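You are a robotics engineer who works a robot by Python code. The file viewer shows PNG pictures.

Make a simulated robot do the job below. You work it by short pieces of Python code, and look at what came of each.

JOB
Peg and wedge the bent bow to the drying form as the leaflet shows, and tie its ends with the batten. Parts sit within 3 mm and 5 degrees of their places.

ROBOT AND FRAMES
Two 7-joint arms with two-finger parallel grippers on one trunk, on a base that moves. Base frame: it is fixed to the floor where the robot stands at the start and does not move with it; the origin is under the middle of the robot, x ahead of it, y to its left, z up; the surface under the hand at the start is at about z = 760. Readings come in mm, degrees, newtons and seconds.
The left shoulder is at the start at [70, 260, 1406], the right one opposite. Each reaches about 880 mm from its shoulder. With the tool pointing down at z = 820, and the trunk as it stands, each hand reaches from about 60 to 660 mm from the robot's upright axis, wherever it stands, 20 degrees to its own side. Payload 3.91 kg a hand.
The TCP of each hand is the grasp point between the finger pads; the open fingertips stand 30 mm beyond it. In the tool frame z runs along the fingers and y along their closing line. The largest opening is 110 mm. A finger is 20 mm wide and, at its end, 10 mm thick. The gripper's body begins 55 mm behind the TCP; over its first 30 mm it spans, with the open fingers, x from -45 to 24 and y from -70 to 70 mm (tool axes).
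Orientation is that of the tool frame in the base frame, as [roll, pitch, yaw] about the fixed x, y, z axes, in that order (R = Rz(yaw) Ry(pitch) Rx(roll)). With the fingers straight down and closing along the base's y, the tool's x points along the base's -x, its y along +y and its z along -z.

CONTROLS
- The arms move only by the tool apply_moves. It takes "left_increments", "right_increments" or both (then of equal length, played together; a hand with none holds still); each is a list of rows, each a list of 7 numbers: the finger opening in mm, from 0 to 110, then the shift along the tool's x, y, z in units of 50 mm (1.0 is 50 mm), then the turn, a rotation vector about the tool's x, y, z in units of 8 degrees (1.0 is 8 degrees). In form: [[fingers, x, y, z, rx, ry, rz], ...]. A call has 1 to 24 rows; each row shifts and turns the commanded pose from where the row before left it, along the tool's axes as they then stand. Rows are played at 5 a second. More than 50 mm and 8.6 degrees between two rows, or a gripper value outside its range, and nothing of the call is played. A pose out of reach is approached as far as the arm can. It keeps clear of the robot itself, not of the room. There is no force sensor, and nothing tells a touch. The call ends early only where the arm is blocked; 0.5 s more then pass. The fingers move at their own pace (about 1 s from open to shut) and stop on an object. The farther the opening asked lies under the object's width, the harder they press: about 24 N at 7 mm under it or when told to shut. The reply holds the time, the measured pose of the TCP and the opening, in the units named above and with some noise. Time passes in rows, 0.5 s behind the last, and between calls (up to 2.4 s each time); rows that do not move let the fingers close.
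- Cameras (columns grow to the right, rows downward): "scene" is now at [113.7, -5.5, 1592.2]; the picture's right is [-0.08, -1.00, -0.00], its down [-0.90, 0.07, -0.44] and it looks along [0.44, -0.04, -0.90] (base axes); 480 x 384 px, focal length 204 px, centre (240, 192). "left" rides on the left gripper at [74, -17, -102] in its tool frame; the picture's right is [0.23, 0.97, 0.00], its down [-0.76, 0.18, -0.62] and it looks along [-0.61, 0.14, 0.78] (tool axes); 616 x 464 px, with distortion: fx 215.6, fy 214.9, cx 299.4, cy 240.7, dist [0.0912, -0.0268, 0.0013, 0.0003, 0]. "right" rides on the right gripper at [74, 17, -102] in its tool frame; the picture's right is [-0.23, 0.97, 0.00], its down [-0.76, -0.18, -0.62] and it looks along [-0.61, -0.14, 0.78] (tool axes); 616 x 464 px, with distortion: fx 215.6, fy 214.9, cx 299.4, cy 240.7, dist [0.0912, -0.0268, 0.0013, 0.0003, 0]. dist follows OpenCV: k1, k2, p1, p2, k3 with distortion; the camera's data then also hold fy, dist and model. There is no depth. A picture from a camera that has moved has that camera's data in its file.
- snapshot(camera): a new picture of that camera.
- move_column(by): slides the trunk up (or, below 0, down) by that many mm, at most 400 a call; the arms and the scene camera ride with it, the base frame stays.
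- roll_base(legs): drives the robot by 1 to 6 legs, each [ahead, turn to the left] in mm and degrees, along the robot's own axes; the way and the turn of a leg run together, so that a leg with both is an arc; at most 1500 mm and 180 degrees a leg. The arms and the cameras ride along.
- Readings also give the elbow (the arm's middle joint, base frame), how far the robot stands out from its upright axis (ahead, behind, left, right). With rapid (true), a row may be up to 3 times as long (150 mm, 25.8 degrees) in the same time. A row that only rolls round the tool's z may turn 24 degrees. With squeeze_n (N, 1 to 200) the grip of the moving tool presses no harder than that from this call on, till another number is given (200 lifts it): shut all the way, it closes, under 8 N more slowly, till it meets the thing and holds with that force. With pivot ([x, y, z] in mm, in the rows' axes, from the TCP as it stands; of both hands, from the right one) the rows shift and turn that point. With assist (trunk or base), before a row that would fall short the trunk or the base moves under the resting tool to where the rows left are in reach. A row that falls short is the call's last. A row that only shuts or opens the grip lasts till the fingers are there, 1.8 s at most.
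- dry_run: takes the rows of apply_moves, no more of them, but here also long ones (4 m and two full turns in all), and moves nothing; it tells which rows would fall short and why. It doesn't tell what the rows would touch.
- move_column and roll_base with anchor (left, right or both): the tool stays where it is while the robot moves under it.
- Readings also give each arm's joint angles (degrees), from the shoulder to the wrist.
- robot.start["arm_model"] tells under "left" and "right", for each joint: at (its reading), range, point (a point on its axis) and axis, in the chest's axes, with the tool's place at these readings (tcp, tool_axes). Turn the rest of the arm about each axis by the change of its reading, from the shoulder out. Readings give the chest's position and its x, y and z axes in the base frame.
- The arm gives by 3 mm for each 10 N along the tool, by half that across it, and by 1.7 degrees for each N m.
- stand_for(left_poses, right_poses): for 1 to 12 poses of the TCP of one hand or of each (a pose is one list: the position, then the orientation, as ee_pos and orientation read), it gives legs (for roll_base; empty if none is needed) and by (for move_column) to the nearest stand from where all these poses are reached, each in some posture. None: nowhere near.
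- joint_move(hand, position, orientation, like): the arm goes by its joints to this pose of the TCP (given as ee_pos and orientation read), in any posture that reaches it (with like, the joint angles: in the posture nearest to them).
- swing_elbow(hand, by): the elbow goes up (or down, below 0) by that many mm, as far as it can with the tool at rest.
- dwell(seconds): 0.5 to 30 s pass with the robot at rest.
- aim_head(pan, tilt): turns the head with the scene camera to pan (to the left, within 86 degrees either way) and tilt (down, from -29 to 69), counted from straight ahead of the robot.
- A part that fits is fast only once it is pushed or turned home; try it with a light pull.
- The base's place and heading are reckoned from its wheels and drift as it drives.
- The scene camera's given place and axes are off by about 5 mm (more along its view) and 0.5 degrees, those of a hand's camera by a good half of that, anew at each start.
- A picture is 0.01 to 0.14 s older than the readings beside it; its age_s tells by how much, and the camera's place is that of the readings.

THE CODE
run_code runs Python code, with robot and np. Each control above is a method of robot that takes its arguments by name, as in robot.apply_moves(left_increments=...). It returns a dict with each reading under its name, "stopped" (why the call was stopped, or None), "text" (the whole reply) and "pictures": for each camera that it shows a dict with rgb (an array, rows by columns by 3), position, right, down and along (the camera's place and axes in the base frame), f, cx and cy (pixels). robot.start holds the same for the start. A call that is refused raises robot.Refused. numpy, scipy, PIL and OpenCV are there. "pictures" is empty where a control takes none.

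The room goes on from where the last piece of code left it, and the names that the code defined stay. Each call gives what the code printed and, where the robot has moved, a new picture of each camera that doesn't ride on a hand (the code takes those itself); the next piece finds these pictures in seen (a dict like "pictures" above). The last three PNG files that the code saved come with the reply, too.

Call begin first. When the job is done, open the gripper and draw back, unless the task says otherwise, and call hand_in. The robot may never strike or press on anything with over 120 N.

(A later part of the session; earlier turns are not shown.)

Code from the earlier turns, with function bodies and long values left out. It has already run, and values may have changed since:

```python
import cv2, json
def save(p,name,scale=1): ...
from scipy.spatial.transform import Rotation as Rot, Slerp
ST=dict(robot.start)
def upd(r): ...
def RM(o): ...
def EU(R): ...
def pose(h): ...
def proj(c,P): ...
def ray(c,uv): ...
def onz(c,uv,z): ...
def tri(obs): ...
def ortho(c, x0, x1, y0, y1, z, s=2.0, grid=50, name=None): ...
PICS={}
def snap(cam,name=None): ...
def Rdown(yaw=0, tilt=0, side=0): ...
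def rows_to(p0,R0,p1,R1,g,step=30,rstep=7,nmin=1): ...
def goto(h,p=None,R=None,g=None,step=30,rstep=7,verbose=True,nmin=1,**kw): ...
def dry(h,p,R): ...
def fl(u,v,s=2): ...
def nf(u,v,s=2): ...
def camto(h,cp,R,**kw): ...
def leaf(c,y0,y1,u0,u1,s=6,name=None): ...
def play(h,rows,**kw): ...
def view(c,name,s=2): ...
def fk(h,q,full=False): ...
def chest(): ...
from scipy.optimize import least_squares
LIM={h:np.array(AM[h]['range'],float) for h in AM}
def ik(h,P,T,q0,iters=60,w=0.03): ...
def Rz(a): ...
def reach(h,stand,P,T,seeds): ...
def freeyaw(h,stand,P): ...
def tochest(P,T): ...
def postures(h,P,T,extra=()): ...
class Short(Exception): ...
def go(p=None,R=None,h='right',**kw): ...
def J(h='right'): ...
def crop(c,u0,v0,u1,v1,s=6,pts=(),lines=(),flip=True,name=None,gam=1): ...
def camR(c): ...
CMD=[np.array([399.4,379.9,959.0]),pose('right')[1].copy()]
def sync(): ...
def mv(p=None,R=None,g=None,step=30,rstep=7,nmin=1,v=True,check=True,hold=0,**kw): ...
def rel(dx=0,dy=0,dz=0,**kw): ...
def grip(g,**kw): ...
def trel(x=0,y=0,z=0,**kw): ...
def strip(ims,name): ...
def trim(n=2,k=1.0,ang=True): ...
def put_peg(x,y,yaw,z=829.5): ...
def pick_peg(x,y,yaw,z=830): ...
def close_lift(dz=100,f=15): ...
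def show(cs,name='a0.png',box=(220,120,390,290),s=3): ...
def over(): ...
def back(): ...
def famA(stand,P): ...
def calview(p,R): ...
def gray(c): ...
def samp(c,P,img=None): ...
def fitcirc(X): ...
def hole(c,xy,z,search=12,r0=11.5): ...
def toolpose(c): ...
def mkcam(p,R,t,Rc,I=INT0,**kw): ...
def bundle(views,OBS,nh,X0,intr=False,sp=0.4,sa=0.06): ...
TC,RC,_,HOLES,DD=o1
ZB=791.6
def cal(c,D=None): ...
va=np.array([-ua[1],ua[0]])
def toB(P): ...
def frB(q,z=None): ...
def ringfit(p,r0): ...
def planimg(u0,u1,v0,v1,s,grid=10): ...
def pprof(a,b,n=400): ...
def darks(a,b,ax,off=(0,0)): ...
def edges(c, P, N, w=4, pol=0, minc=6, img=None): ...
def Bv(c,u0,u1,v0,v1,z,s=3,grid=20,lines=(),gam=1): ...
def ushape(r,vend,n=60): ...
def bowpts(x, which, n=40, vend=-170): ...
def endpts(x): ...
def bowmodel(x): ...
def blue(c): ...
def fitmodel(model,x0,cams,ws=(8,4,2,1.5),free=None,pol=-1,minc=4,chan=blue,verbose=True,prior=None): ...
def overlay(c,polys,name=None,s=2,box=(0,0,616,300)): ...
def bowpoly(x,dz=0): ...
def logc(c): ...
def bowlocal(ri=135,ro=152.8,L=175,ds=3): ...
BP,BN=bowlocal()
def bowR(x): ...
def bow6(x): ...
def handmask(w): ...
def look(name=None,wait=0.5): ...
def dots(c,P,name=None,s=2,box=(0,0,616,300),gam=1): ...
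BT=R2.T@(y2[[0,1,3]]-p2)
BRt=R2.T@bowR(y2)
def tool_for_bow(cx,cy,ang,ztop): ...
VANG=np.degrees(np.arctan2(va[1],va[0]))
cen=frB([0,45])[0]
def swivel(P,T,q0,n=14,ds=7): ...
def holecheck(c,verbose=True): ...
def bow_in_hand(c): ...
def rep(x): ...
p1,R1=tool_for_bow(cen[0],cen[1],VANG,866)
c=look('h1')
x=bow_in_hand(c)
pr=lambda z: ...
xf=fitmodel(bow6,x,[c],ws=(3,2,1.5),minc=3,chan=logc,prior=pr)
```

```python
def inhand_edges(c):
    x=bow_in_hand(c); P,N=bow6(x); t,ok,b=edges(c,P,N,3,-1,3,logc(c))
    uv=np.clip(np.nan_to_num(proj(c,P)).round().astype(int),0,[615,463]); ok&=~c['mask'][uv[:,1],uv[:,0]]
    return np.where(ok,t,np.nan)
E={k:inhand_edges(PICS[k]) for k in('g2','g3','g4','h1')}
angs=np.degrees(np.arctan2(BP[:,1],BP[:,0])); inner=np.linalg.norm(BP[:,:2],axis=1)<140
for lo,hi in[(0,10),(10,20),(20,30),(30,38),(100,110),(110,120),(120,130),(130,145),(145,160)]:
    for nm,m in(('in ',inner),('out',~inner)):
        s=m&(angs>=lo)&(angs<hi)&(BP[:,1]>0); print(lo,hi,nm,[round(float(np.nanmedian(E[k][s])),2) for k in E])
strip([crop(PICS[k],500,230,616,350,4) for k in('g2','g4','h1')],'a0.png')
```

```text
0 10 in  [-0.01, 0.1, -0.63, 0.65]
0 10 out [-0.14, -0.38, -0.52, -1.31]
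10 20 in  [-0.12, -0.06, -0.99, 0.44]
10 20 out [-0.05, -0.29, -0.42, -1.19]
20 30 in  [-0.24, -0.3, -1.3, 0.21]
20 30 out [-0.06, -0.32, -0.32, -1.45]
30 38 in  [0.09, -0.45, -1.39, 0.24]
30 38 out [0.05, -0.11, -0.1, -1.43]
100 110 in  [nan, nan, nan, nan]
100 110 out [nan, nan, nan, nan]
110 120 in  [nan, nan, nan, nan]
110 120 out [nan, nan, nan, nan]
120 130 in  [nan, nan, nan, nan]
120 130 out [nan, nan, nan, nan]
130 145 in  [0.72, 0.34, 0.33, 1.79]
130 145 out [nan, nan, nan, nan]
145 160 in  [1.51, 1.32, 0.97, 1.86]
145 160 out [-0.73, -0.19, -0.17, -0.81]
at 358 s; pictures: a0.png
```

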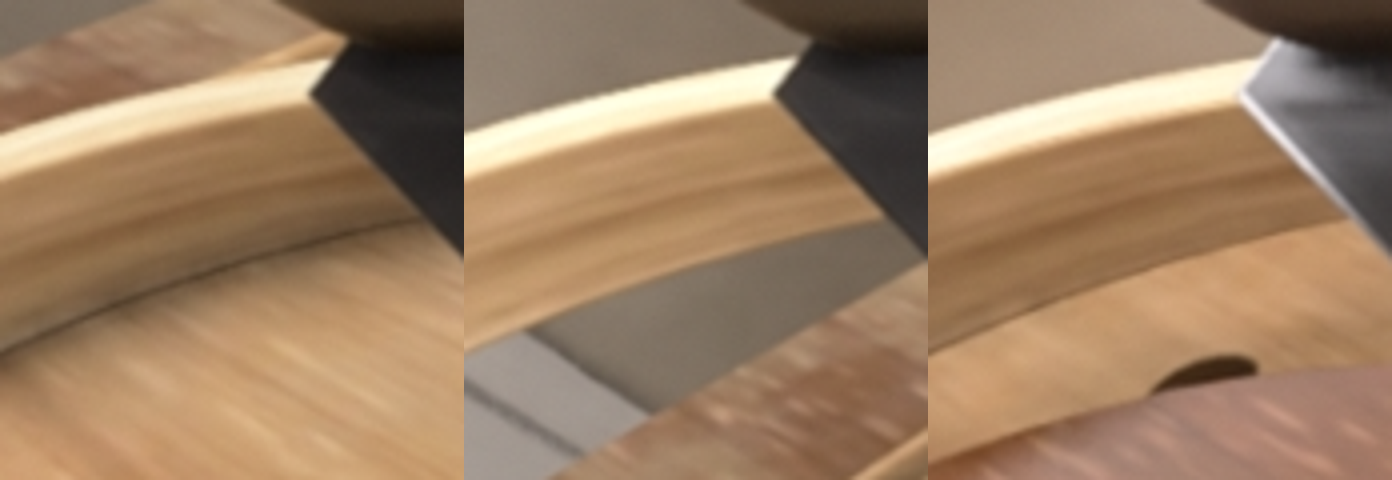

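```python
c2=frB([0.6,45])[0]
res=[]
for z in(858,850,842):
    p1,R1=tool_for_bow(c2[0],c2[1],VANG+0.1,z); mv(p1,R1,step=3,hold=1); c=look('h%d'%z); rep(bow_in_hand(c)); res.append(c)
strip([crop(k,500,200,616,350,4) for k in res],'a0.png'); view(c,'a1.png')
```

```text
at [ 570.4 -772.7  858.4] err [ 1.05 -0.04  0.04] ang [-0.06  0.11 -0.2 ] w 18.3
  bow in board frame [-0.17 45.5 ] dang -0.14 z 858.1 tilt [-0.    0.02]
at [ 567.7 -772.5  850.7] err [-1.65  0.16  0.34] ang [-0.06  0.11 -0.2 ] w 18.3
  bow in board frame [ 1.72 45.86] dang -0.09 z 849.8 tilt [0.01 0.1 ]
at [ 569.2 -772.3  841.4] err [-0.15  0.36 -0.96] ang [ 0.01  0.18 -0.2 ] w 18.3
  bow in board frame [ 0.78 45.  ] dang -0.08 z 840.1 tilt [-0.03  0.13]
at 362 s; pictures: scene, a0.png, a1.png
```

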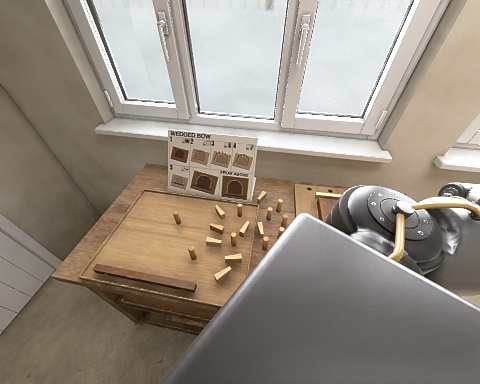

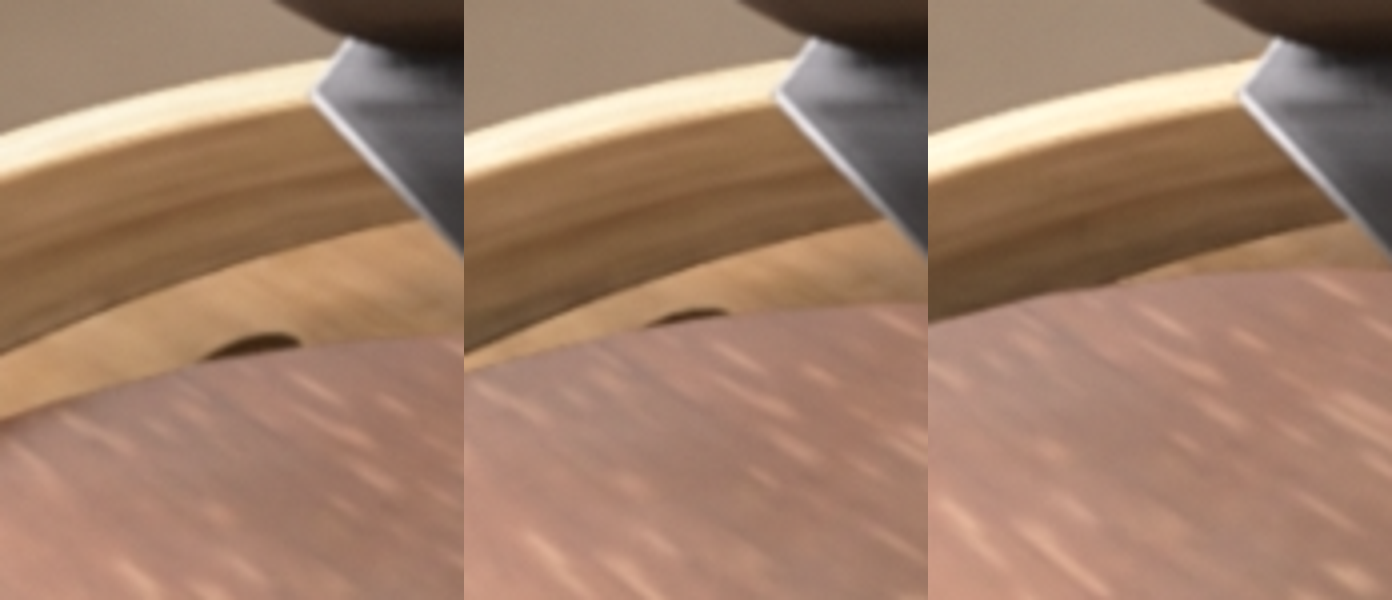

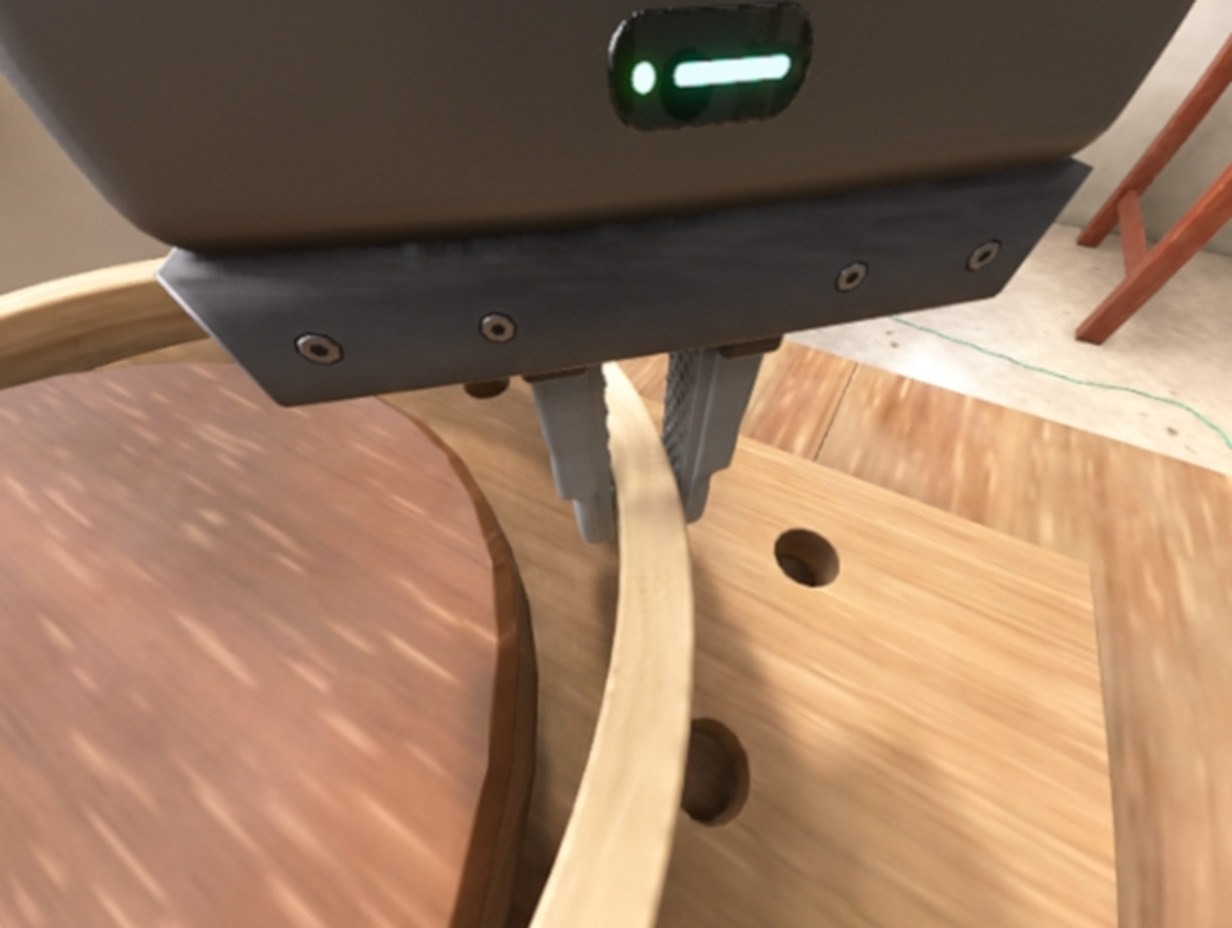

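```python
for z in(830,824,821.3):
    p1,R1=tool_for_bow(c2[0],c2[1],VANG+0.1,z); mv(p1,R1,step=3,hold=1); c=look('h%d'%z); rep(bow_in_hand(c))
ca=c
grip(23); grip(30); cb=look('hrel')
rel(dz=45,step=10,v=False); rel(dz=90,v=False,hold=1)
c=look('k0'); holecheck(c)
x=np.array([c2[0],c2[1],VANG,821.6,0,0]); xf=fitmodel(bow6,x,[c],ws=(4,2,1.5),free=[0,1,2,3],minc=3,chan=logc); rep(xf)
dots(c,bow6(xf)[0],'a0.png',box=(0,0,616,360)); show([ca,cb],'a1.png')
```

```text
at [ 567.9 -772.9  829.6] err [-1.45 -0.24 -0.76] ang [ 0.01  0.18 -0.3 ] w 18.3
  bow in board frame [ 1.12 44.73] dang -0.11 z 829.6 tilt [-0.05  0.07]
at [ 569.9 -771.9  823.7] err [ 0.55  0.76 -0.66] ang [ 0.01  0.04 -0.1 ] w 18.3
  bow in board frame [ 0.02 44.38] dang 0.02 z 823.9 tilt [-0.03  0.03]
at [ 568.6 -772.4  821.3] err [-0.75  0.26 -0.36] ang [ 0.01 -0.1  -0.2 ] w 18.3
  bow in board frame [ 0.37 44.69] dang -0.07 z 821.8 tilt [ 0.05 -0.08]
grip 22.5
grip 29.7
 hole 11 seen-known [-0.07  0.55] r 10.88 res 0.13
 hole 12 seen-known [-0.25 -0.27] r 11.10 res 0.08
fit [ 671.36 -670.47  -89.81  821.27    0.      0.  ] n 286 med 0.2
  bow in board frame [ 0.3 45. ] dang -2.54 z 821.3 tilt [0. 0.]
at 372 s; pictures: scene, a0.png, a1.png
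```

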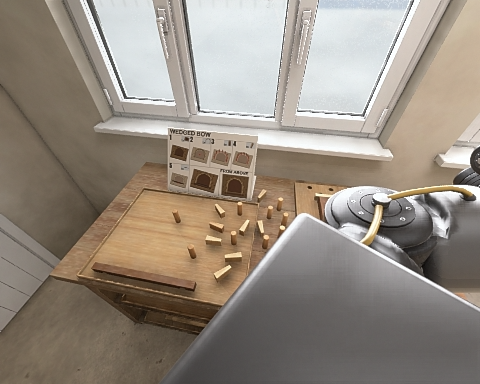

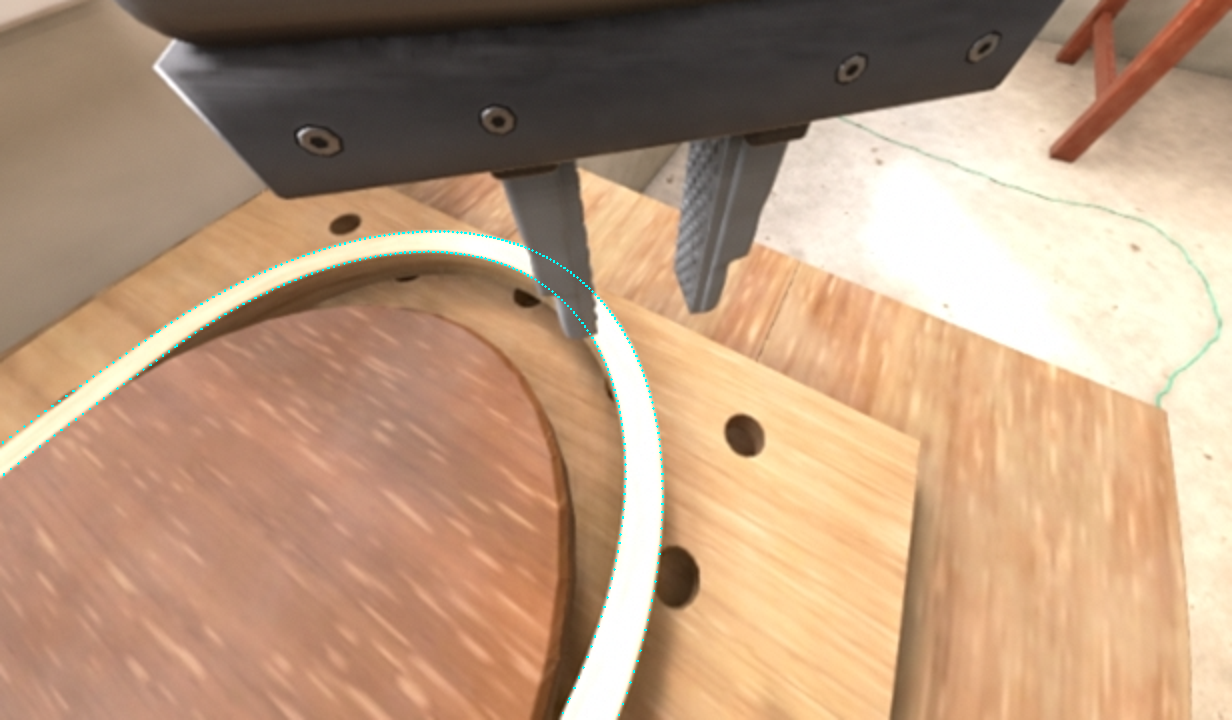

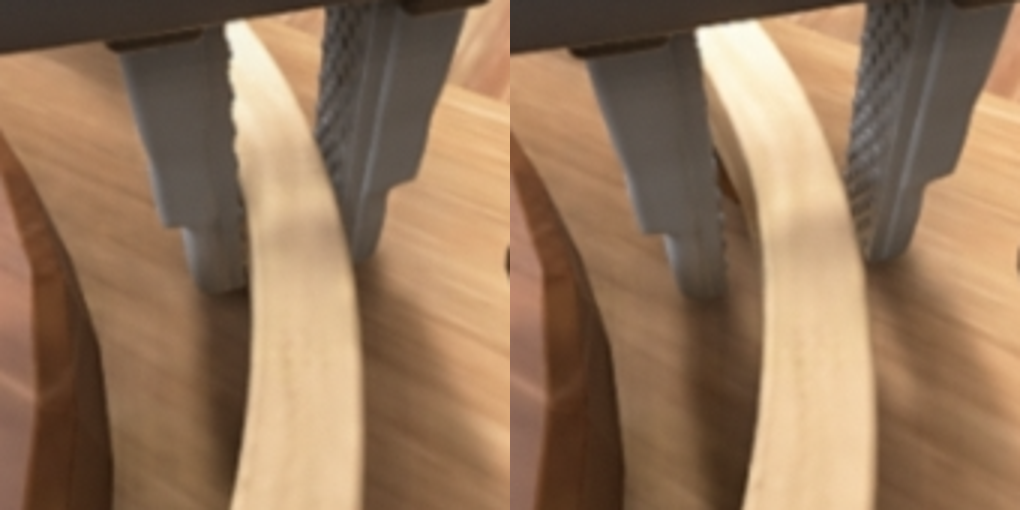

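```python
RP=Rdown(VANG+180)
def Bp(u,v,z): return frB([u,v],z)[0]
mv(Bp(0,200,930),Rdown(30),g=30,v=False)
mv(Bp(0,220,900),RP,v=False); J()
mv(Bp(0,220,860),RP,step=15,hold=1); mv(Bp(0,220,845),RP,step=10,hold=1); trim()
mv(Bp(0,220,830),RP,step=8,hold=1); J()
c0=look('p0')
mv(Bp(0,162.3+8,830),RP,step=4,hold=1)
c=look('p1'); holecheck(c)
x=np.r_[frB([0,8])[0],VANG,821.6,0,0]; xf=fitmodel(bow6,x,[c],ws=(4,2,1.5),free=[0,1],minc=3,chan=logc); rep(xf); print(toB(c['tool'][0]))
dots(c,bow6(xf)[0],'a0.png',box=(0,0,616,360))
```

```text
joints [65.9, 114.8, -141.4, 59.0, -20.8, 39.5, 24.6] elbow [508.0, -700.7, 1298.4] chest z 1262.5
at [ 679.1 -846.4  861. ] err [-0.91 -1.14  1.  ] ang [ 0.21 -0.19 -0.03] w 29.7
at [ 679.7 -845.7  845.4] err [-0.31 -0.44  0.4 ] ang [ 0.2  -0.09 -0.03] w 29.7
at [ 678.9 -843.   829.3] err [-1.11  2.26 -0.7 ] ang [0.1  0.1  0.07] w 29.7
joints [118.6, 115.5, -147.2, 22.4, -65.6, 22.7, -23.7] elbow [518.2, -679.6, 1169.3] chest z 1262.8
at [ 678.6 -797.   829.4] err [ 0.96 -1.38 -0.6 ] ang [0.1  0.1  0.07] w 29.7
 hole 2 seen-known [-0.17 -1.34] r 10.61 res 0.43
 hole 3 seen-known [-0.04 -0.84] r 11.06 res 0.14
 hole 5 seen-known [ 0.4  -1.04] r 11.28 res 0.13
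 hole 6 seen-known [ 0.27 -1.18] r 11.20 res 0.18
 hole 11 seen-known [-0.39 -0.59] r 11.06 res 0.10
 hole 12 seen-known [ 0.68 -1.03] r 11.18 res 0.14
fit [ 670.16 -635.09  -87.27  821.6     0.      0.  ] n 65 med 0.11
  bow in board frame [-0.18  9.6 ] dang 0.00 z 821.6 tilt [0. 0.]
[[ -0.86 171.38]]
at 384 s; pictures: scene, a0.png
```

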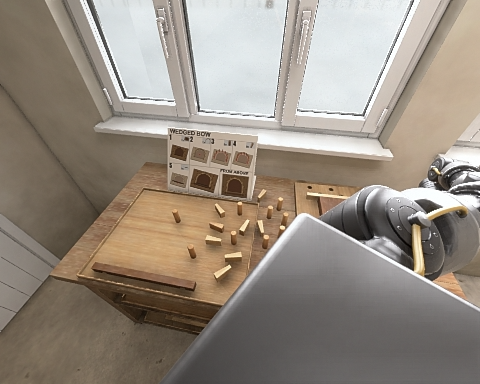

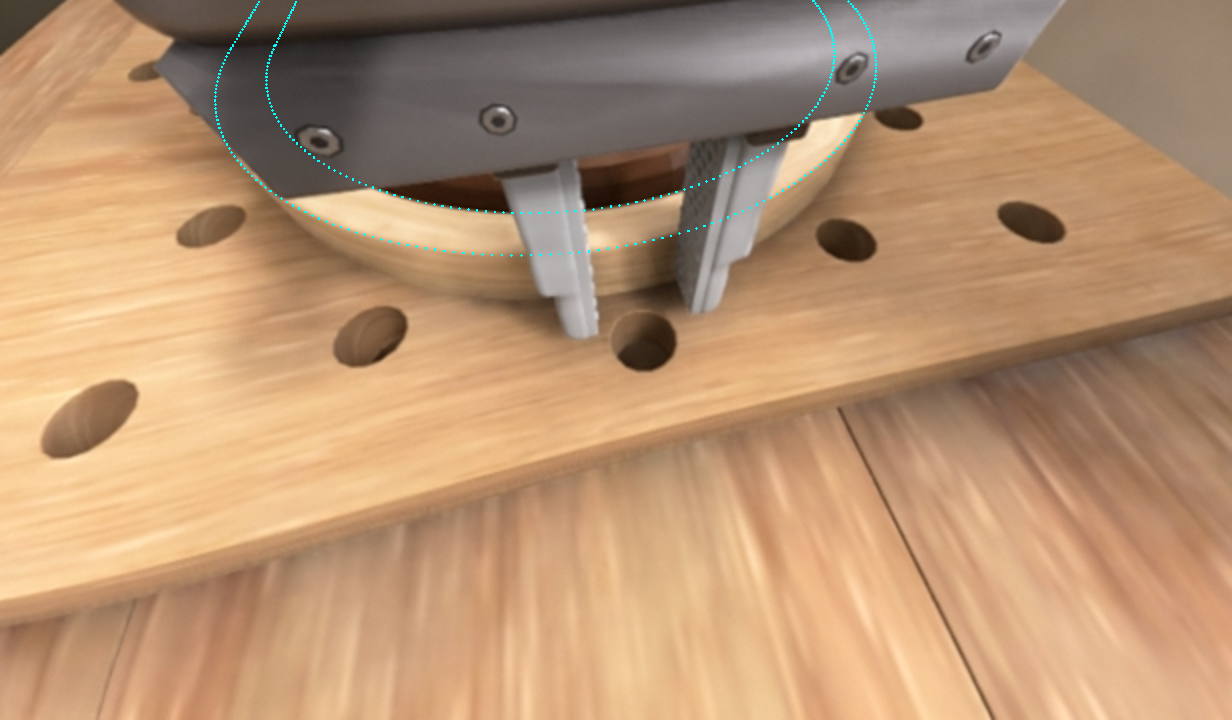

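```python
PEGGED=set()
def localize(c,extra=None,verbose=True):
    obs=[]
    for j,h in enumerate(HOLES):
        if j in PEGGED: continue
        uv=proj(c,h)[0]
        if not(10<uv[0]<606 and 10<uv[1]<454) or c['mask'][int(uv[1]),int(uv[0])]: continue
        o=hole(c,h,h[2],search=4)
        if o and o[2]<0.3 and 10.7<o[1]<11.7: obs.append((j,proj(c,np.r_[o[0],h[2]])[0]))
    if not obs:
        if verbose: print(' no holes seen')
        c['nh']=0; return c
    p,R=c['tool']; X=HOLES[[o[0] for o in obs]]; U=np.array([o[1] for o in obs])
    def mk(d): return p+d[:3],Rot.from_rotvec(np.radians(d[3:])).as_matrix()@R
    s=least_squares(lambda d:np.r_[((proj(mkcam(*mk(d),TC,RC),X)-U)/0.12).ravel(),d[:3]/0.7,d[3:]/0.07],np.zeros(6),loss='soft_l1',f_scale=2)
    p2,R2=mk(s.x); c2=mkcam(p2,R2,TC,RC,rgb=c['rgb'],tool=(p2,R2),tcp=c['tcp'],mask=c['mask'],nh=len(obs))
    if verbose: print(' holes',[o[0] for o in obs],'shift',s.x,'res px %.2f'%(np.std(s.fun[:2*len(obs)])*.12))
    return c2
def bowfit(cs,v0=0,free=(0,1),x=None):
    x=np.r_[frB([0,v0])[0],VANG,821.6,0,0] if x is None else x
    xf=fitmodel(bow6,x,cs,ws=(3,2,1.5),free=list(free),minc=3,chan=logc,verbose=False); rep(xf); return xf
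c=localize(c); bowfit([c],8)
mv(Bp(0,162.3+3,830),RP,step=2,hold=1); c=localize(look()); xf=bowfit([c],3)
v=toB(xf[:2])[0,1]
mv(CMD[0]-np.r_[va,0]*(v-0.3),step=1.5,hold=2); c=localize(look()); xf=bowfit([c],0)
mv(CMD[0]+np.r_[va,0]*6,step=3,v=False); rel(dz=60,step=15,v=False)
mv(Bp(30,60,1000),Rdown(92),v=False,hold=1,g=60); J()
ca=localize(look('k1')); 
mv(Bp(20,-100,980),Rdown(92),v=False,hold=1); J()
cb=localize(look('k2'))
XBOW=bowfit([ca,cb],0,(0,1,2,3))
dots(cb,bow6(XBOW)[0],'a0.png',box=(0,0,616,360))
```

```text
holes [3, 5, 6, 11, 12] shift [-0.21  0.66  0.43 -0.06 -0.01 -0.08] res px 0.11
  bow in board frame [-0.29  8.67] dang 0.00 z 821.6 tilt [0. 0.]
at [ 678.3 -792.1  830.5] err [ 0.9  -1.47  0.5 ] ang [-0.    0.1  -0.23] w 29.7
 holes [2, 3, 5, 6, 11, 12] shift [ 0.04  0.77 -0.54 -0.02  0.04  0.01] res px 0.12
  bow in board frame [-0.1   3.88] dang 0.00 z 821.6 tilt [0. 0.]
at [ 677.3 -788.5  830.2] err [ 0.07 -1.45  0.2 ] ang [-0.01  0.2  -0.03] w 29.7
 holes [2, 3, 4, 5, 6, 11] shift [ 0.55  1.21  0.39  0.01  0.01 -0.08] res px 0.09
  bow in board frame [0.05 0.09] dang 0.00 z 821.6 tilt [0. 0.]
joints [66.4, 132.9, -91.1, 100.5, -68.9, 11.8, 28.6] elbow [424.7, -738.5, 1341.1] chest z 1247.9
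 holes [2, 3, 6, 7, 8, 10, 11, 13, 14] shift [-0.1   0.4   0.73  0.02  0.06 -0.02] res px 0.08
joints [63.6, 118.9, -83.4, 117.0, -69.6, 3.6, 58.5] elbow [503.0, -693.2, 1326.5] chest z 1254.0
 holes [8, 9, 10, 14] shift [ 0.52 -0.23 -0.    0.02 -0.03  0.01] res px 0.04
  bow in board frame [-0.21  0.26] dang -0.34 z 821.2 tilt [0. 0.]
at 394 s; pictures: scene, a0.png
```

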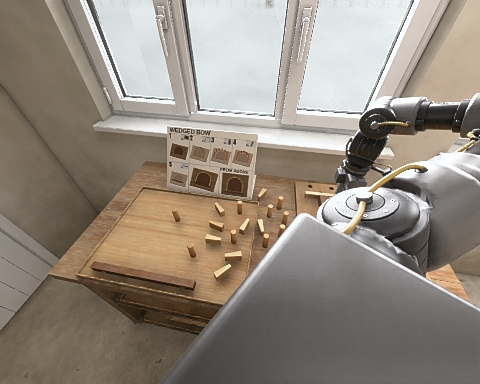

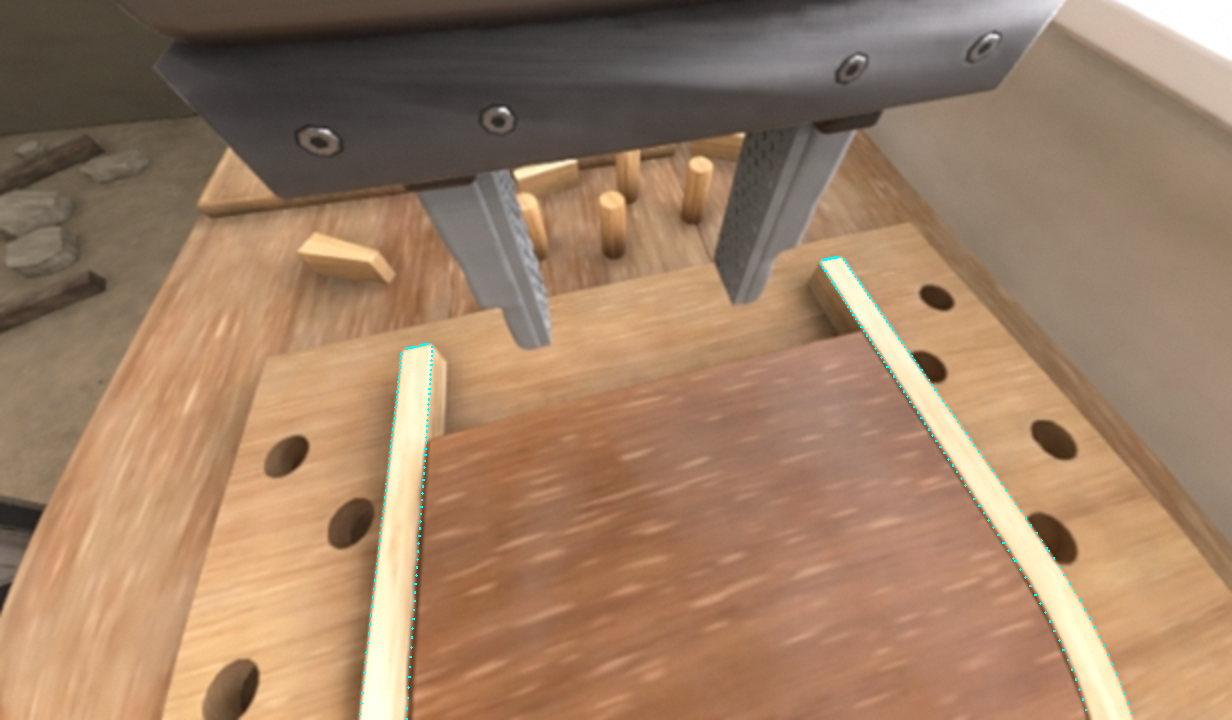

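```python
cz=ST['chest position'][2]
for dz in(1230,1190,1150):
    for j in(1,2,3):
        P=np.r_[HOLES[j][:2],835+cz-dz]
        L=swivel(P,Rdown(30),[90,110,-120,50,-60,10,90],8,9)
        ms=[(np.min(np.minimum(q-LIM['right'][:,0],LIM['right'][:,1]-q)[:6]),q,e) for q,e in L if np.linalg.norm(fk('right',q)[0]-tochest(P,Rdown(30))[0])<1]
        if ms:
            m=max(ms,key=lambda a:a[0]); print(dz,j,round(m[0]),m[1].round(),(m[2]-[0,0,cz-dz]).round(),len(ms))
        else: print(dz,j,'none')
```

```text
1230 1 33 [  53.   85. -107.   35.  -49.   39.   87.] [ 617. -547. 1184.] 17
1230 2 36 [  17.   89. -102.   38.   -8.   51.  115.] [ 600. -586. 1195.] 17
1230 3 -8 [  79.  101. -155.   45.  -21.   45.   96.] [ 566. -641. 1213.] 17
1190 1 22 [  73.   87. -116.   34.  -62.   33.   77.] [ 617. -554. 1164.] 17
1190 2 42 [  8.  95. -89.  44. -15.  50. 110.] [ 600. -591. 1194.] 17
1190 3 17 [  50.  103. -130.   52.  -15.   45.  101.] [ 565. -641. 1215.] 17
1150 1 10 [ 102.   88. -132.   30.  -74.   27.   67.] [ 618. -553. 1138.] 17
1150 2 20 [  69.   90. -124.   22.  -62.   49.   66.] [ 608. -572. 1124.] 17
1150 3 31 [  54.  107. -116.   51.  -41.   43.   82.] [ 553. -653. 1190.] 17
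at 394 s; pictures: none, as the robot has not moved
```

```python
c=localize(PICS['h0'])
th=np.linspace(0,2*np.pi,40)
def circ(P,r): return np.c_[P[0]+r*np.cos(th),P[1]+r*np.sin(th),np.full(len(th),P[2])]
ims=[]
for c,j in((localize(PICS['h0']),12),(localize(PICS['p1']),4)):
    u,v=proj(c,HOLES[j])[0].astype(int)
    ims.append(crop(c,u-22,v-22,u+22,v+22,8,gam=0.55))
    ims.append(crop(c,u-22,v-22,u+22,v+22,8,gam=0.55,lines=[(proj(c,circ(HOLES[j]-[0,0,d],11.4)),col) for d,col in((0,(255,255,255)),(20,(255,0,0)),(25,(0,255,0)),(30,(0,0,255)))]))
strip(ims,'a0.png')
```

```text
holes [4, 12] shift [-0.19 -0.14  0.2  -0.   -0.01 -0.03] res px 0.02
 holes [4, 12] shift [-0.19 -0.14  0.2  -0.   -0.01 -0.03] res px 0.02
 holes [3, 5, 6, 11, 12] shift [-0.21  0.66  0.43 -0.06 -0.01 -0.08] res px 0.11
at 394 s; pictures: a0.png
```

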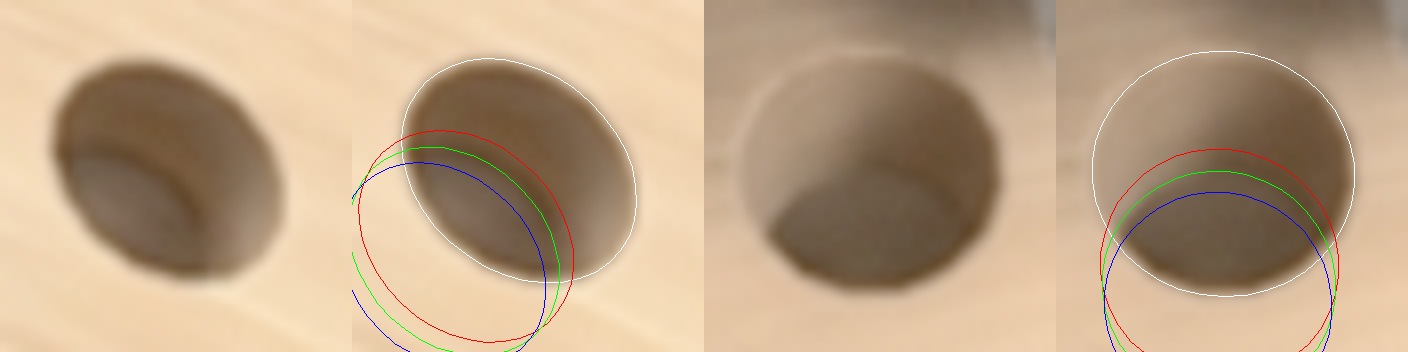

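```python
from scipy.ndimage import gaussian_filter1d
def chans(c):
    if 'ch' not in c: c['ch']=[100*np.log(c['rgb'][...,i].astype(np.float32)+10) for i in range(3)]
    return c['ch']
def pegtop(c,xy,z,search=8,r0=9.4,pol=-1):
    th=np.linspace(0,2*np.pi,48,endpoint=False); U=np.c_[np.cos(th),np.sin(th)]; xy=np.array(xy[:2],float)
    px=np.linalg.norm(np.r_[xy,z]-c['position'])/215
    def ring(cs,r): 
        Q=cs[:,None,:]+r*U[None]; return samp(c,np.concatenate([Q,np.full(Q.shape[:2]+(1,),z)],-1),logc(c))
    g=np.arange(-search,search+.1,.5); cs=xy+np.stack(np.meshgrid(g,g),-1).reshape(-1,2)
    d=ring(cs,r0-1.2*px)-ring(cs,r0+1.2*px)
    sc=np.mean(np.sqrt(np.abs(d))*(np.sign(d) if pol else 1),1); xy=cs[np.nanargmax(sc)]
    for w in(2,1.3):
        P=np.c_[xy+r0*U,np.full(48,z)]; N=np.c_[U,np.zeros(48)]; t,ok,b=edges(c,P,N,w,pol,2,logc(c))
        E=(P+t[:,None]*N)[ok,:2]
        s=least_squares(lambda x:np.r_[np.linalg.norm(E-x[:2],axis=1)-x[2],(x[2]-r0)*1.0],np.r_[xy,r0],loss='cauchy',f_scale=.25); xy=s.x[:2]
    return xy,s.x[2],int(ok.sum()),float(np.median(abs(s.fun)))
mv([600,-330,930],Rdown(60),g=50,step=40,v=False,hold=1); J(); ca=look('q0')
mv([690,-330,930],Rdown(60),step=40,v=False,hold=1); J(); cb=look('q1')
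mv([660,-290,930],Rdown(130),step=40,v=False,hold=1); J(); cc=look('q2')
strip([ortho(c,480,780,-400,-140,831.6,2) for c in(ca,cb,cc)],'a0.png')
for g in[(735,-335),(680,-297),(655,-360),(585,-350),(530,-295)]:
    obs=[]
    for c in(ca,cb,cc):
        uv=proj(c,np.r_[g,831.6])[0]
        if not(15<uv[0]<600 and 15<uv[1]<450) or c['mask'][int(uv[1]),int(uv[0])]: continue
        o=pegtop(c,g,831.6,10); print(g,o); obs.append((c,proj(c,np.r_[o[0],831.6])[0]))
    if len(obs)>1: print('   tri',tri(obs))
```

```text
joints [59.6, 88.4, -73.3, 125.6, -79.6, -8.4, 127.5] elbow [617.3, -558.3, 1240.6] chest z 1256.1
joints [60.1, 86.7, -70.9, 103.8, -80.1, -3.9, 107.6] elbow [618.4, -546.8, 1238.8] chest z 1255.5
joints [60.3, 81.6, -68.6, 108.8, -84.0, -6.6, 47.0] elbow [628.1, -516.3, 1225.6] chest z 1255.5
(735, -335) (array([ 738.76, -338.95]), np.float64(9.515936036783103), 48, 0.08930144942005214)
(735, -335) (array([ 739.42, -337.83]), np.float64(9.666462220508379), 48, 0.09866783236755694)
   tri (array([ 740.4 , -337.83,  828.13]), [0.3884168031257366, 0.7699572185629622])
(680, -297) (array([ 683.17, -299.66]), np.float64(9.69341634686839), 48, 0.08580886566934076)
(680, -297) (array([ 684.1 , -298.92]), np.float64(9.808312432394045), 47, 0.06489115666150624)
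   tri (array([ 684.  , -297.95,  827.87]), [0.14589945666792647, 0.18245547809189713])
(655, -360) (array([ 658.06, -363.28]), np.float64(9.490998459937282), 48, 0.08633741045515286)
(655, -360) (array([ 658.1 , -364.43]), np.float64(9.823760937363717), 48, 0.10910249929281868)
(655, -360) (array([ 659.24, -363.76]), np.float64(10.01011952627111), 43, 0.12646876770072524)
   tri (array([ 658.69, -363.74,  830.06]), [0.7053567769704965, 1.0403566454322493, 0.4258911983845249])
(585, -350) (array([ 589.51, -352.3 ]), np.float64(9.824757097899568), 48, 0.07268220997458918)
(585, -350) (array([ 589.11, -353.35]), np.float64(9.59462251683572), 46, 0.11137377415754202)
(585, -350) (array([ 590.62, -352.87]), np.float64(9.688054369576827), 46, 0.10979957548129882)
   tri (array([ 589.5 , -352.73,  830.47]), [0.8163630032521243, 1.792929124369291, 0.5799253871166826])
(530, -295) (array([ 535.44, -296.67]), np.float64(9.822919548216936), 44, 0.08580412103732549)
(530, -295) (array([ 535.86, -297.92]), np.float64(9.846972340103777), 45, 0.11011283220912294)
(530, -295) (array([ 537.68, -297.49]), np.float64(9.89834605009228), 46, 0.08661374300858427)
   tri (array([ 535.17, -296.44,  829.19]), [0.8951891459753074, 1.568549164491076, 0.5026689069901691])
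at 401 s; pictures: scene, a0.png
```

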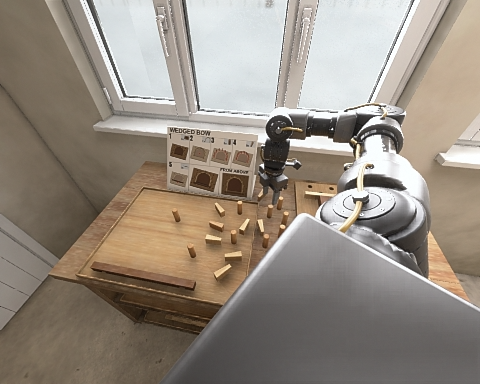

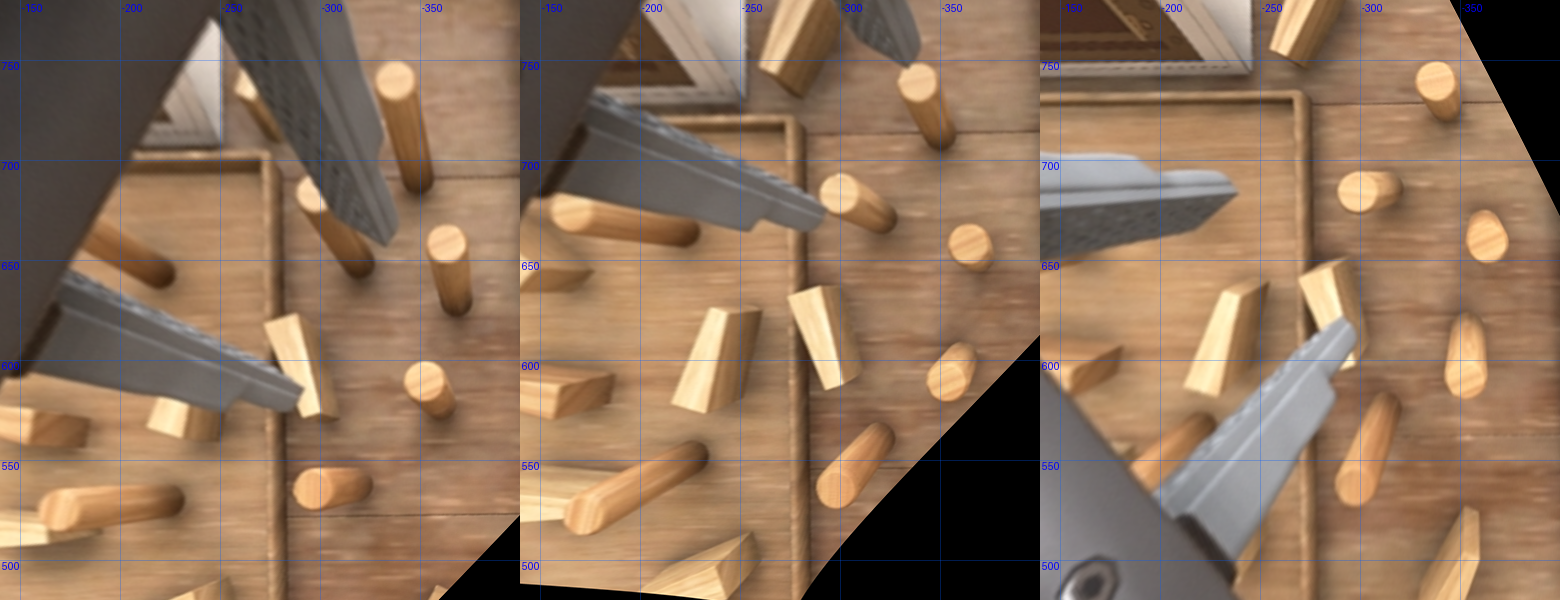

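```python
def intool(c,P): p,R=c['tool']; return R.T@(np.array(P,float)-p)
def pick(xy,zt,yaw,f=200,dz=100):
    R=Rdown(yaw); xy=np.array(xy[:2],float)
    mv(np.r_[xy,zt+85],R,g=50,step=40,v=False)
    mv(np.r_[xy,zt+45],R,step=20,v=False,hold=1); trim(1,0.7)
    c=look(wait=0); o=pegtop(c,xy,zt,10,9.7); d=np.r_[o[0],zt]-c['tool'][0]; print(' hover: peg',o[0],'r %.1f n %d res %.2f'%o[1:])
    assert o[3]<0.3 and abs(o[1]-9.7)<0.6
    mv(np.r_[CMD[0][:2]+d[:2],zt],R,step=12,v=False,hold=1)
    for k in range(3):
        c=look(wait=0); o=pegtop(c,c['tool'][0],zt,5,9.7); t=intool(c,np.r_[o[0],zt]); print(' at grip: in tool',t,'r %.1f n %d res %.2f'%o[1:])
        if np.hypot(t[0],t[1])<1.3 and abs(t[2])<1.5: break
        assert np.hypot(t[0],t[1])<6
        trel(*t*[1,1,1],v=False,hold=1)
    grip(27); grip(0,squeeze_n=f); c1=look(wait=0)
    zgrip=(c['tool'][0][2]+c1['tool'][0][2])/2
    rel(dz=dz,step=25,v=False); return c,c1,zgrip-zt
ca,cb,dzg=pick((589.5,-352.7),829.7,50); J(); print(dzg)
mv(Bp(180.7,-95,930),Rdown(20),step=40,v=False); mv(Bp(180.7,-95,915),Rdown(10),hold=1); J()
cc=look('i0'); show([ca,cb,cc],box=(250,150,350,270),s=5)
```

```text
hover: peg [ 590.   -351.43] r 9.7 n 48 res 0.11
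 at grip: in tool [-0.34 -0.01 -1.23] r 9.5 n 48 res 0.13
grip 26.5
grip 20.8
joints [49.7, 92.6, -67.0, 128.7, -75.2, -9.2, 136.4] elbow [607.3, -576.6, 1259.3] chest z 1255.5
-1.4175227896437264
at [ 484.3 -539.9  911.9] err [-0.2  -0.67 -3.1 ] ang [ 0.   0.  -0.3] w 20.8
joints [49.8, 121.9, -110.2, 141.0, -34.8, -22.9, 144.0] elbow [493.6, -693.9, 1358.9] chest z 1257.4
at 412 s; pictures: scene, a0.png
```

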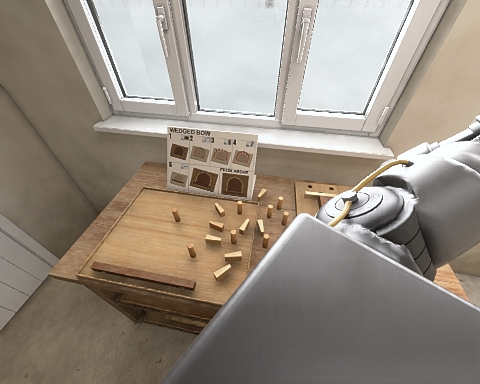

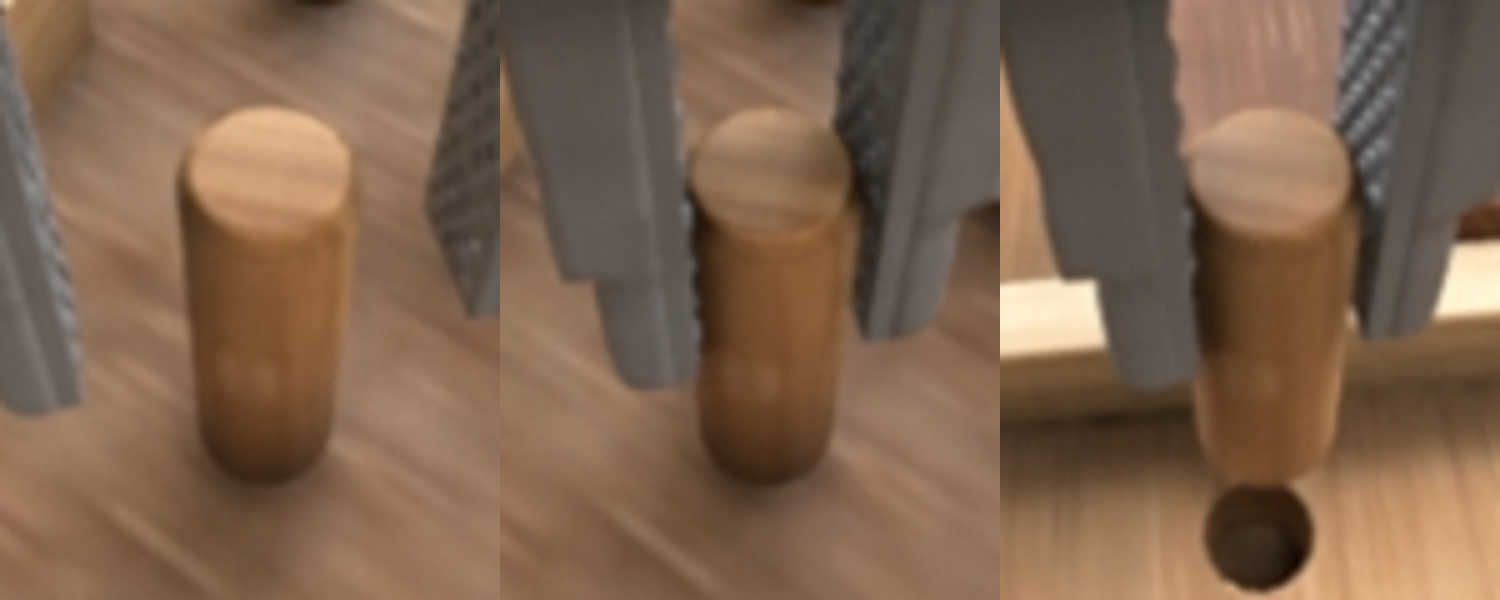

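```python
r=upd(robot.move_column(by=60,anchor='right')); sync(); J()
def toolcam(c):
    # camera in the tool frame, turned so that z is up (x -> -x, z -> -z)
    k=mkcam(np.zeros(3),np.diag([-1.,1,-1]),TC,RC,rgb=c['rgb']); return k
def pegsil(k,x,L=69,ch=3.,rt=9.6,r=11.):
    t=np.linspace(0,2*np.pi,90,endpoint=False)
    P=np.vstack([np.c_[x[0]+rr*np.cos(t),x[1]+rr*np.sin(t),np.full(90,x[2]-z)] for rr,z in((rt,0),(r,ch),(r,L-ch),(rt,L))])
    uv=proj(k,P); h=cv2.convexHull(uv.astype(np.float32))[:,0]; return np.vstack([h,h[:1]]),np.vstack([uv[:90],uv[:1]])
ims=[]
for c in(ca,cc):
    k=toolcam(c); o=pegtop(k,(0,0),1.2,4,9.6,pol=0); print(o)
    s1,s2=pegsil(k,np.r_[o[0],1.2]); ims.append(crop(k,265,160,330,265,9,lines=[s1,s2],gam=.7))
strip(ims,'a0.png')
```

```text
joints [56.4, 113.8, -125.0, 134.4, -26.2, -27.7, 139.4] elbow [524.5, -681.9, 1369.6] chest z 1312.4
(array([ 0.39, -0.03]), np.float64(9.452856211339576), 48, 0.12134365583859008)
(array([ 0.31, -0.07]), np.float64(9.448209963632836), 46, 0.10256337748340805)
at 414 s; pictures: scene, a0.png
```

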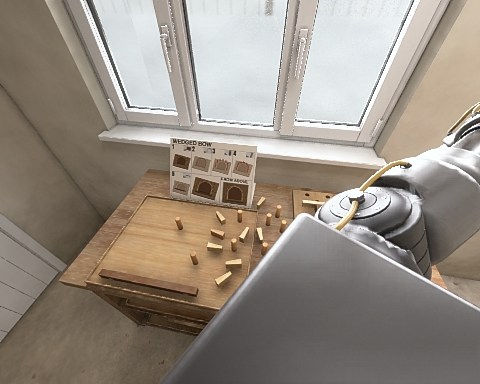

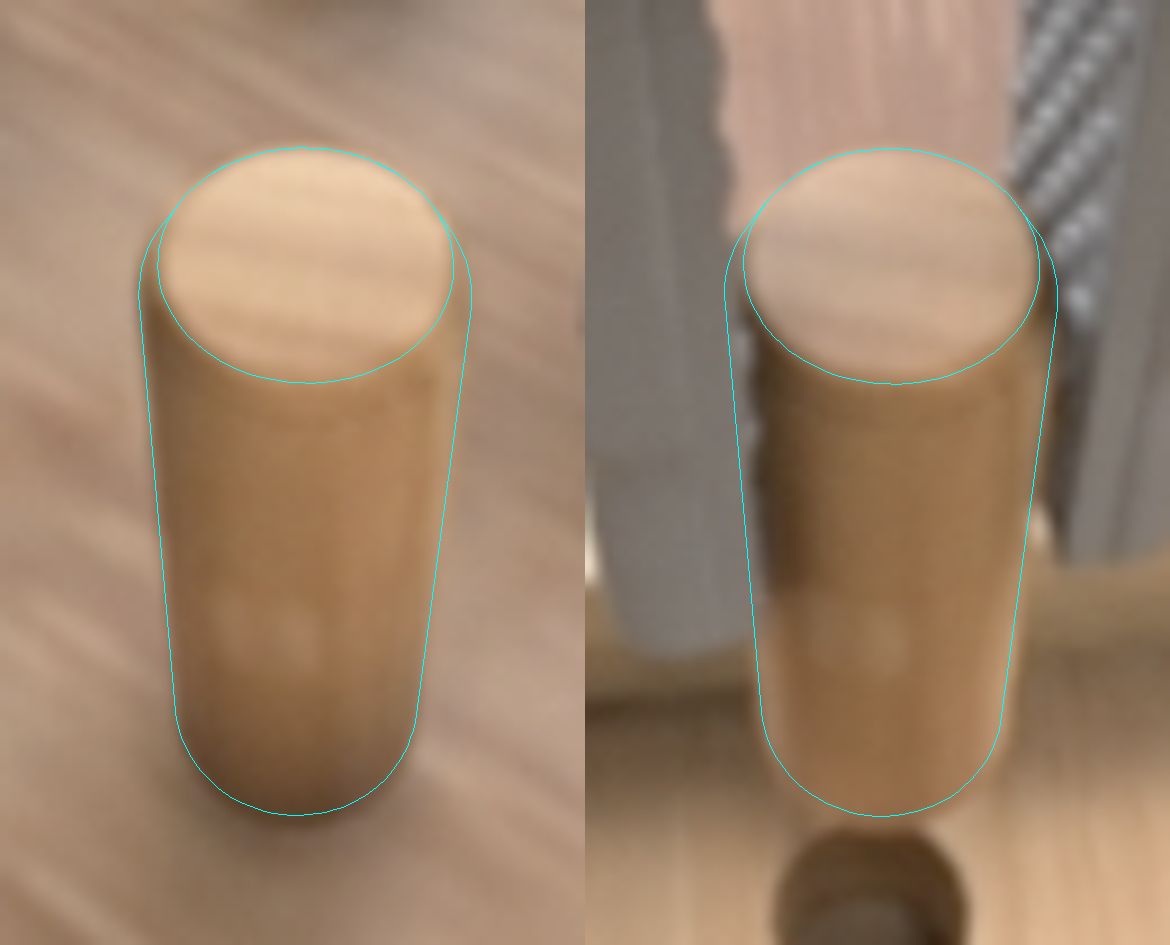

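```python
LP=69.5
def servo(target,R,tol=0.6,n=4,ztol=1.5,v=True):
    # bring the true TCP (as the holes tell it) to target
    for k in range(n):
        c=localize(look(wait=0),verbose=False); p,Rm=c['tool']; e=np.array(target)-p
        a=Rot.from_matrix(R@Rm.T).as_rotvec()
        if v: print('  servo e',e,'ang',np.degrees(a),'holes',c['nh'])
        if np.hypot(*e[:2])<tol and abs(e[2])<ztol and np.degrees(np.linalg.norm(a[:2]))<0.3: break
        if k==n-1: break
        assert np.linalg.norm(e)<8
        mv(CMD[0]+e*(1 if k==0 else .8),Rot.from_rotvec(a*.8).as_matrix()@CMD[1],v=False,hold=1)
    return c,e
def hover_hole(j,yaw,off=(0,0),dzg=0):
    R=Rdown(yaw); T=np.r_[HOLES[j][:2]-(Rz(yaw)@np.r_[off,0])[:2],ZB+LP+dzg]
    mv(T+[0,0,50],R,step=35,v=False,hold=1); trim(1,.7); mv(T+[0,0,20],R,step=12,v=False,hold=1)
    c,e=servo(T+[0,0,20],R,tol=1,n=2)
    rel(dz=-16+e[2],step=6,v=False,hold=1)
    c,e=servo(T+[0,0,4],R); return c,e,T
c,e,T=hover_hole(8,10,(0,0),-1.5); J()
z0=c['tool'][0][2]
rel(dz=-9,step=2,hold=1); c1=localize(look()); print(c1['tool'][0]-T)
show([c,c1],box=(250,150,350,270),s=6)
```

```text
servo e [0.08 1.11 0.45] ang [-0.07  0.07  0.01] holes 6
  servo e [0.18 0.21 0.61] ang [-0.02 -0.03 -0.04] holes 6
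  servo e [ 0.22 -0.07  0.27] ang [-0.01 -0.04 -0.01] holes 5
joints [48.5, 102.1, -131.0, 127.8, -9.2, -29.4, 137.7] elbow [570.2, -637.7, 1335.9] chest z 1314.2
at [ 484.4 -539.   856.1] err [-0.11 -0.78  0.45] ang [ 0.21 -0.33 -0.11] w 20.8
 holes [5, 6, 7, 13, 14] shift [ 0.15 -0.57 -0.36 -0.04 -0.03  0.01] res px 0.09
[ 0.43  0.43 -3.78]
at 419 s; pictures: scene, a0.png
```

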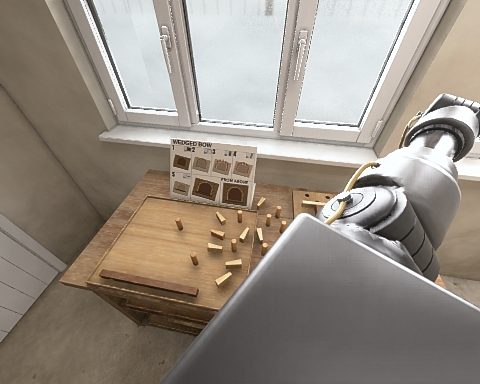

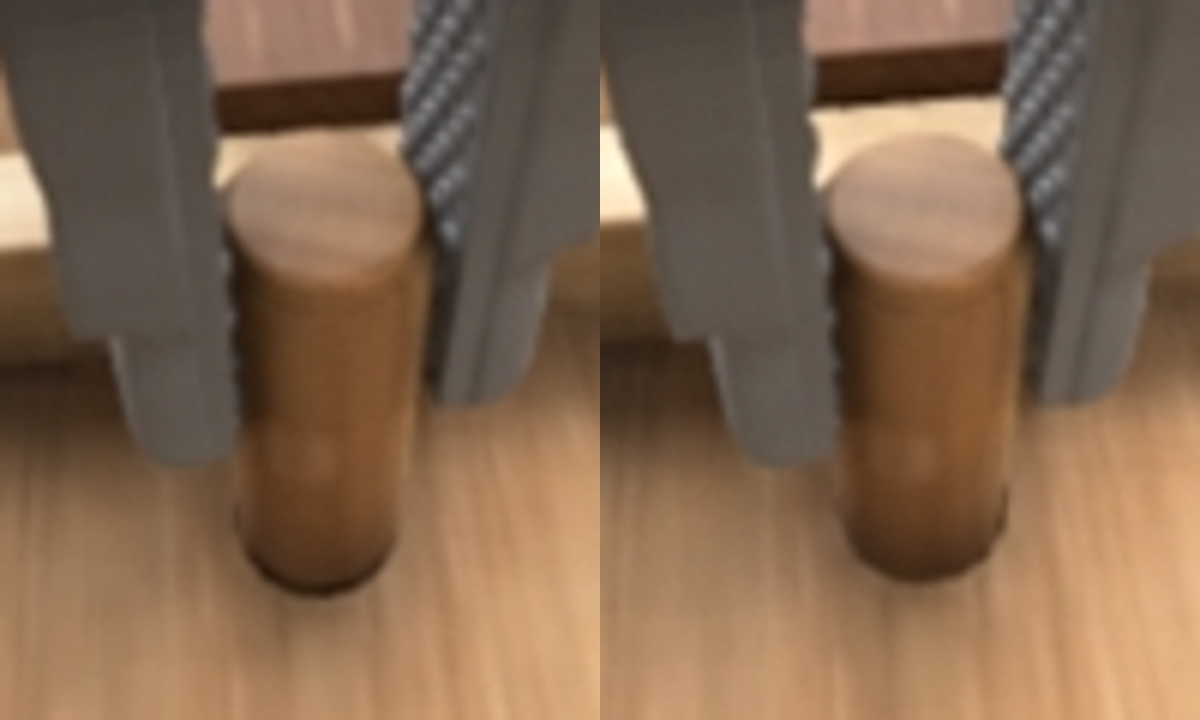

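```python
for k in range(4):
    rel(dz=-5,step=2.5,hold=1); c1=localize(look(wait=0),verbose=False); d=c1['tool'][0]-T; print(d,'cmd',CMD[0][2]-T[2])
    if d[2]-(CMD[0][2]-T[2])>3.5: break
show([c1],box=(250,150,350,270),s=6)
```

```text
at [ 485.5 -537.6  851.4] err [0.99 0.62 0.75] ang [ 0.19 -0.23 -0.11] w 20.8
[ 0.8   0.27 -9.64] cmd -8.948382671901868
at [ 484.9 -538.2  844.8] err [ 0.39  0.02 -0.85] ang [ 0.19 -0.23 -0.01] w 20.8
[  0.75   0.27 -14.34] cmd -13.948382671901868
at [ 486.2 -538.9  841. ] err [ 1.69 -0.68  0.35] ang [ 0.19 -0.23 -0.11] w 20.8
[  0.76   0.26 -19.14] cmd -18.948382671901868
at [ 485.1 -538.9  835.8] err [ 0.59 -0.68  0.15] ang [ 0.19 -0.23 -0.11] w 20.8
[  0.76   0.22 -23.73] cmd -23.948382671901868
at 422 s; pictures: scene, a0.png
```

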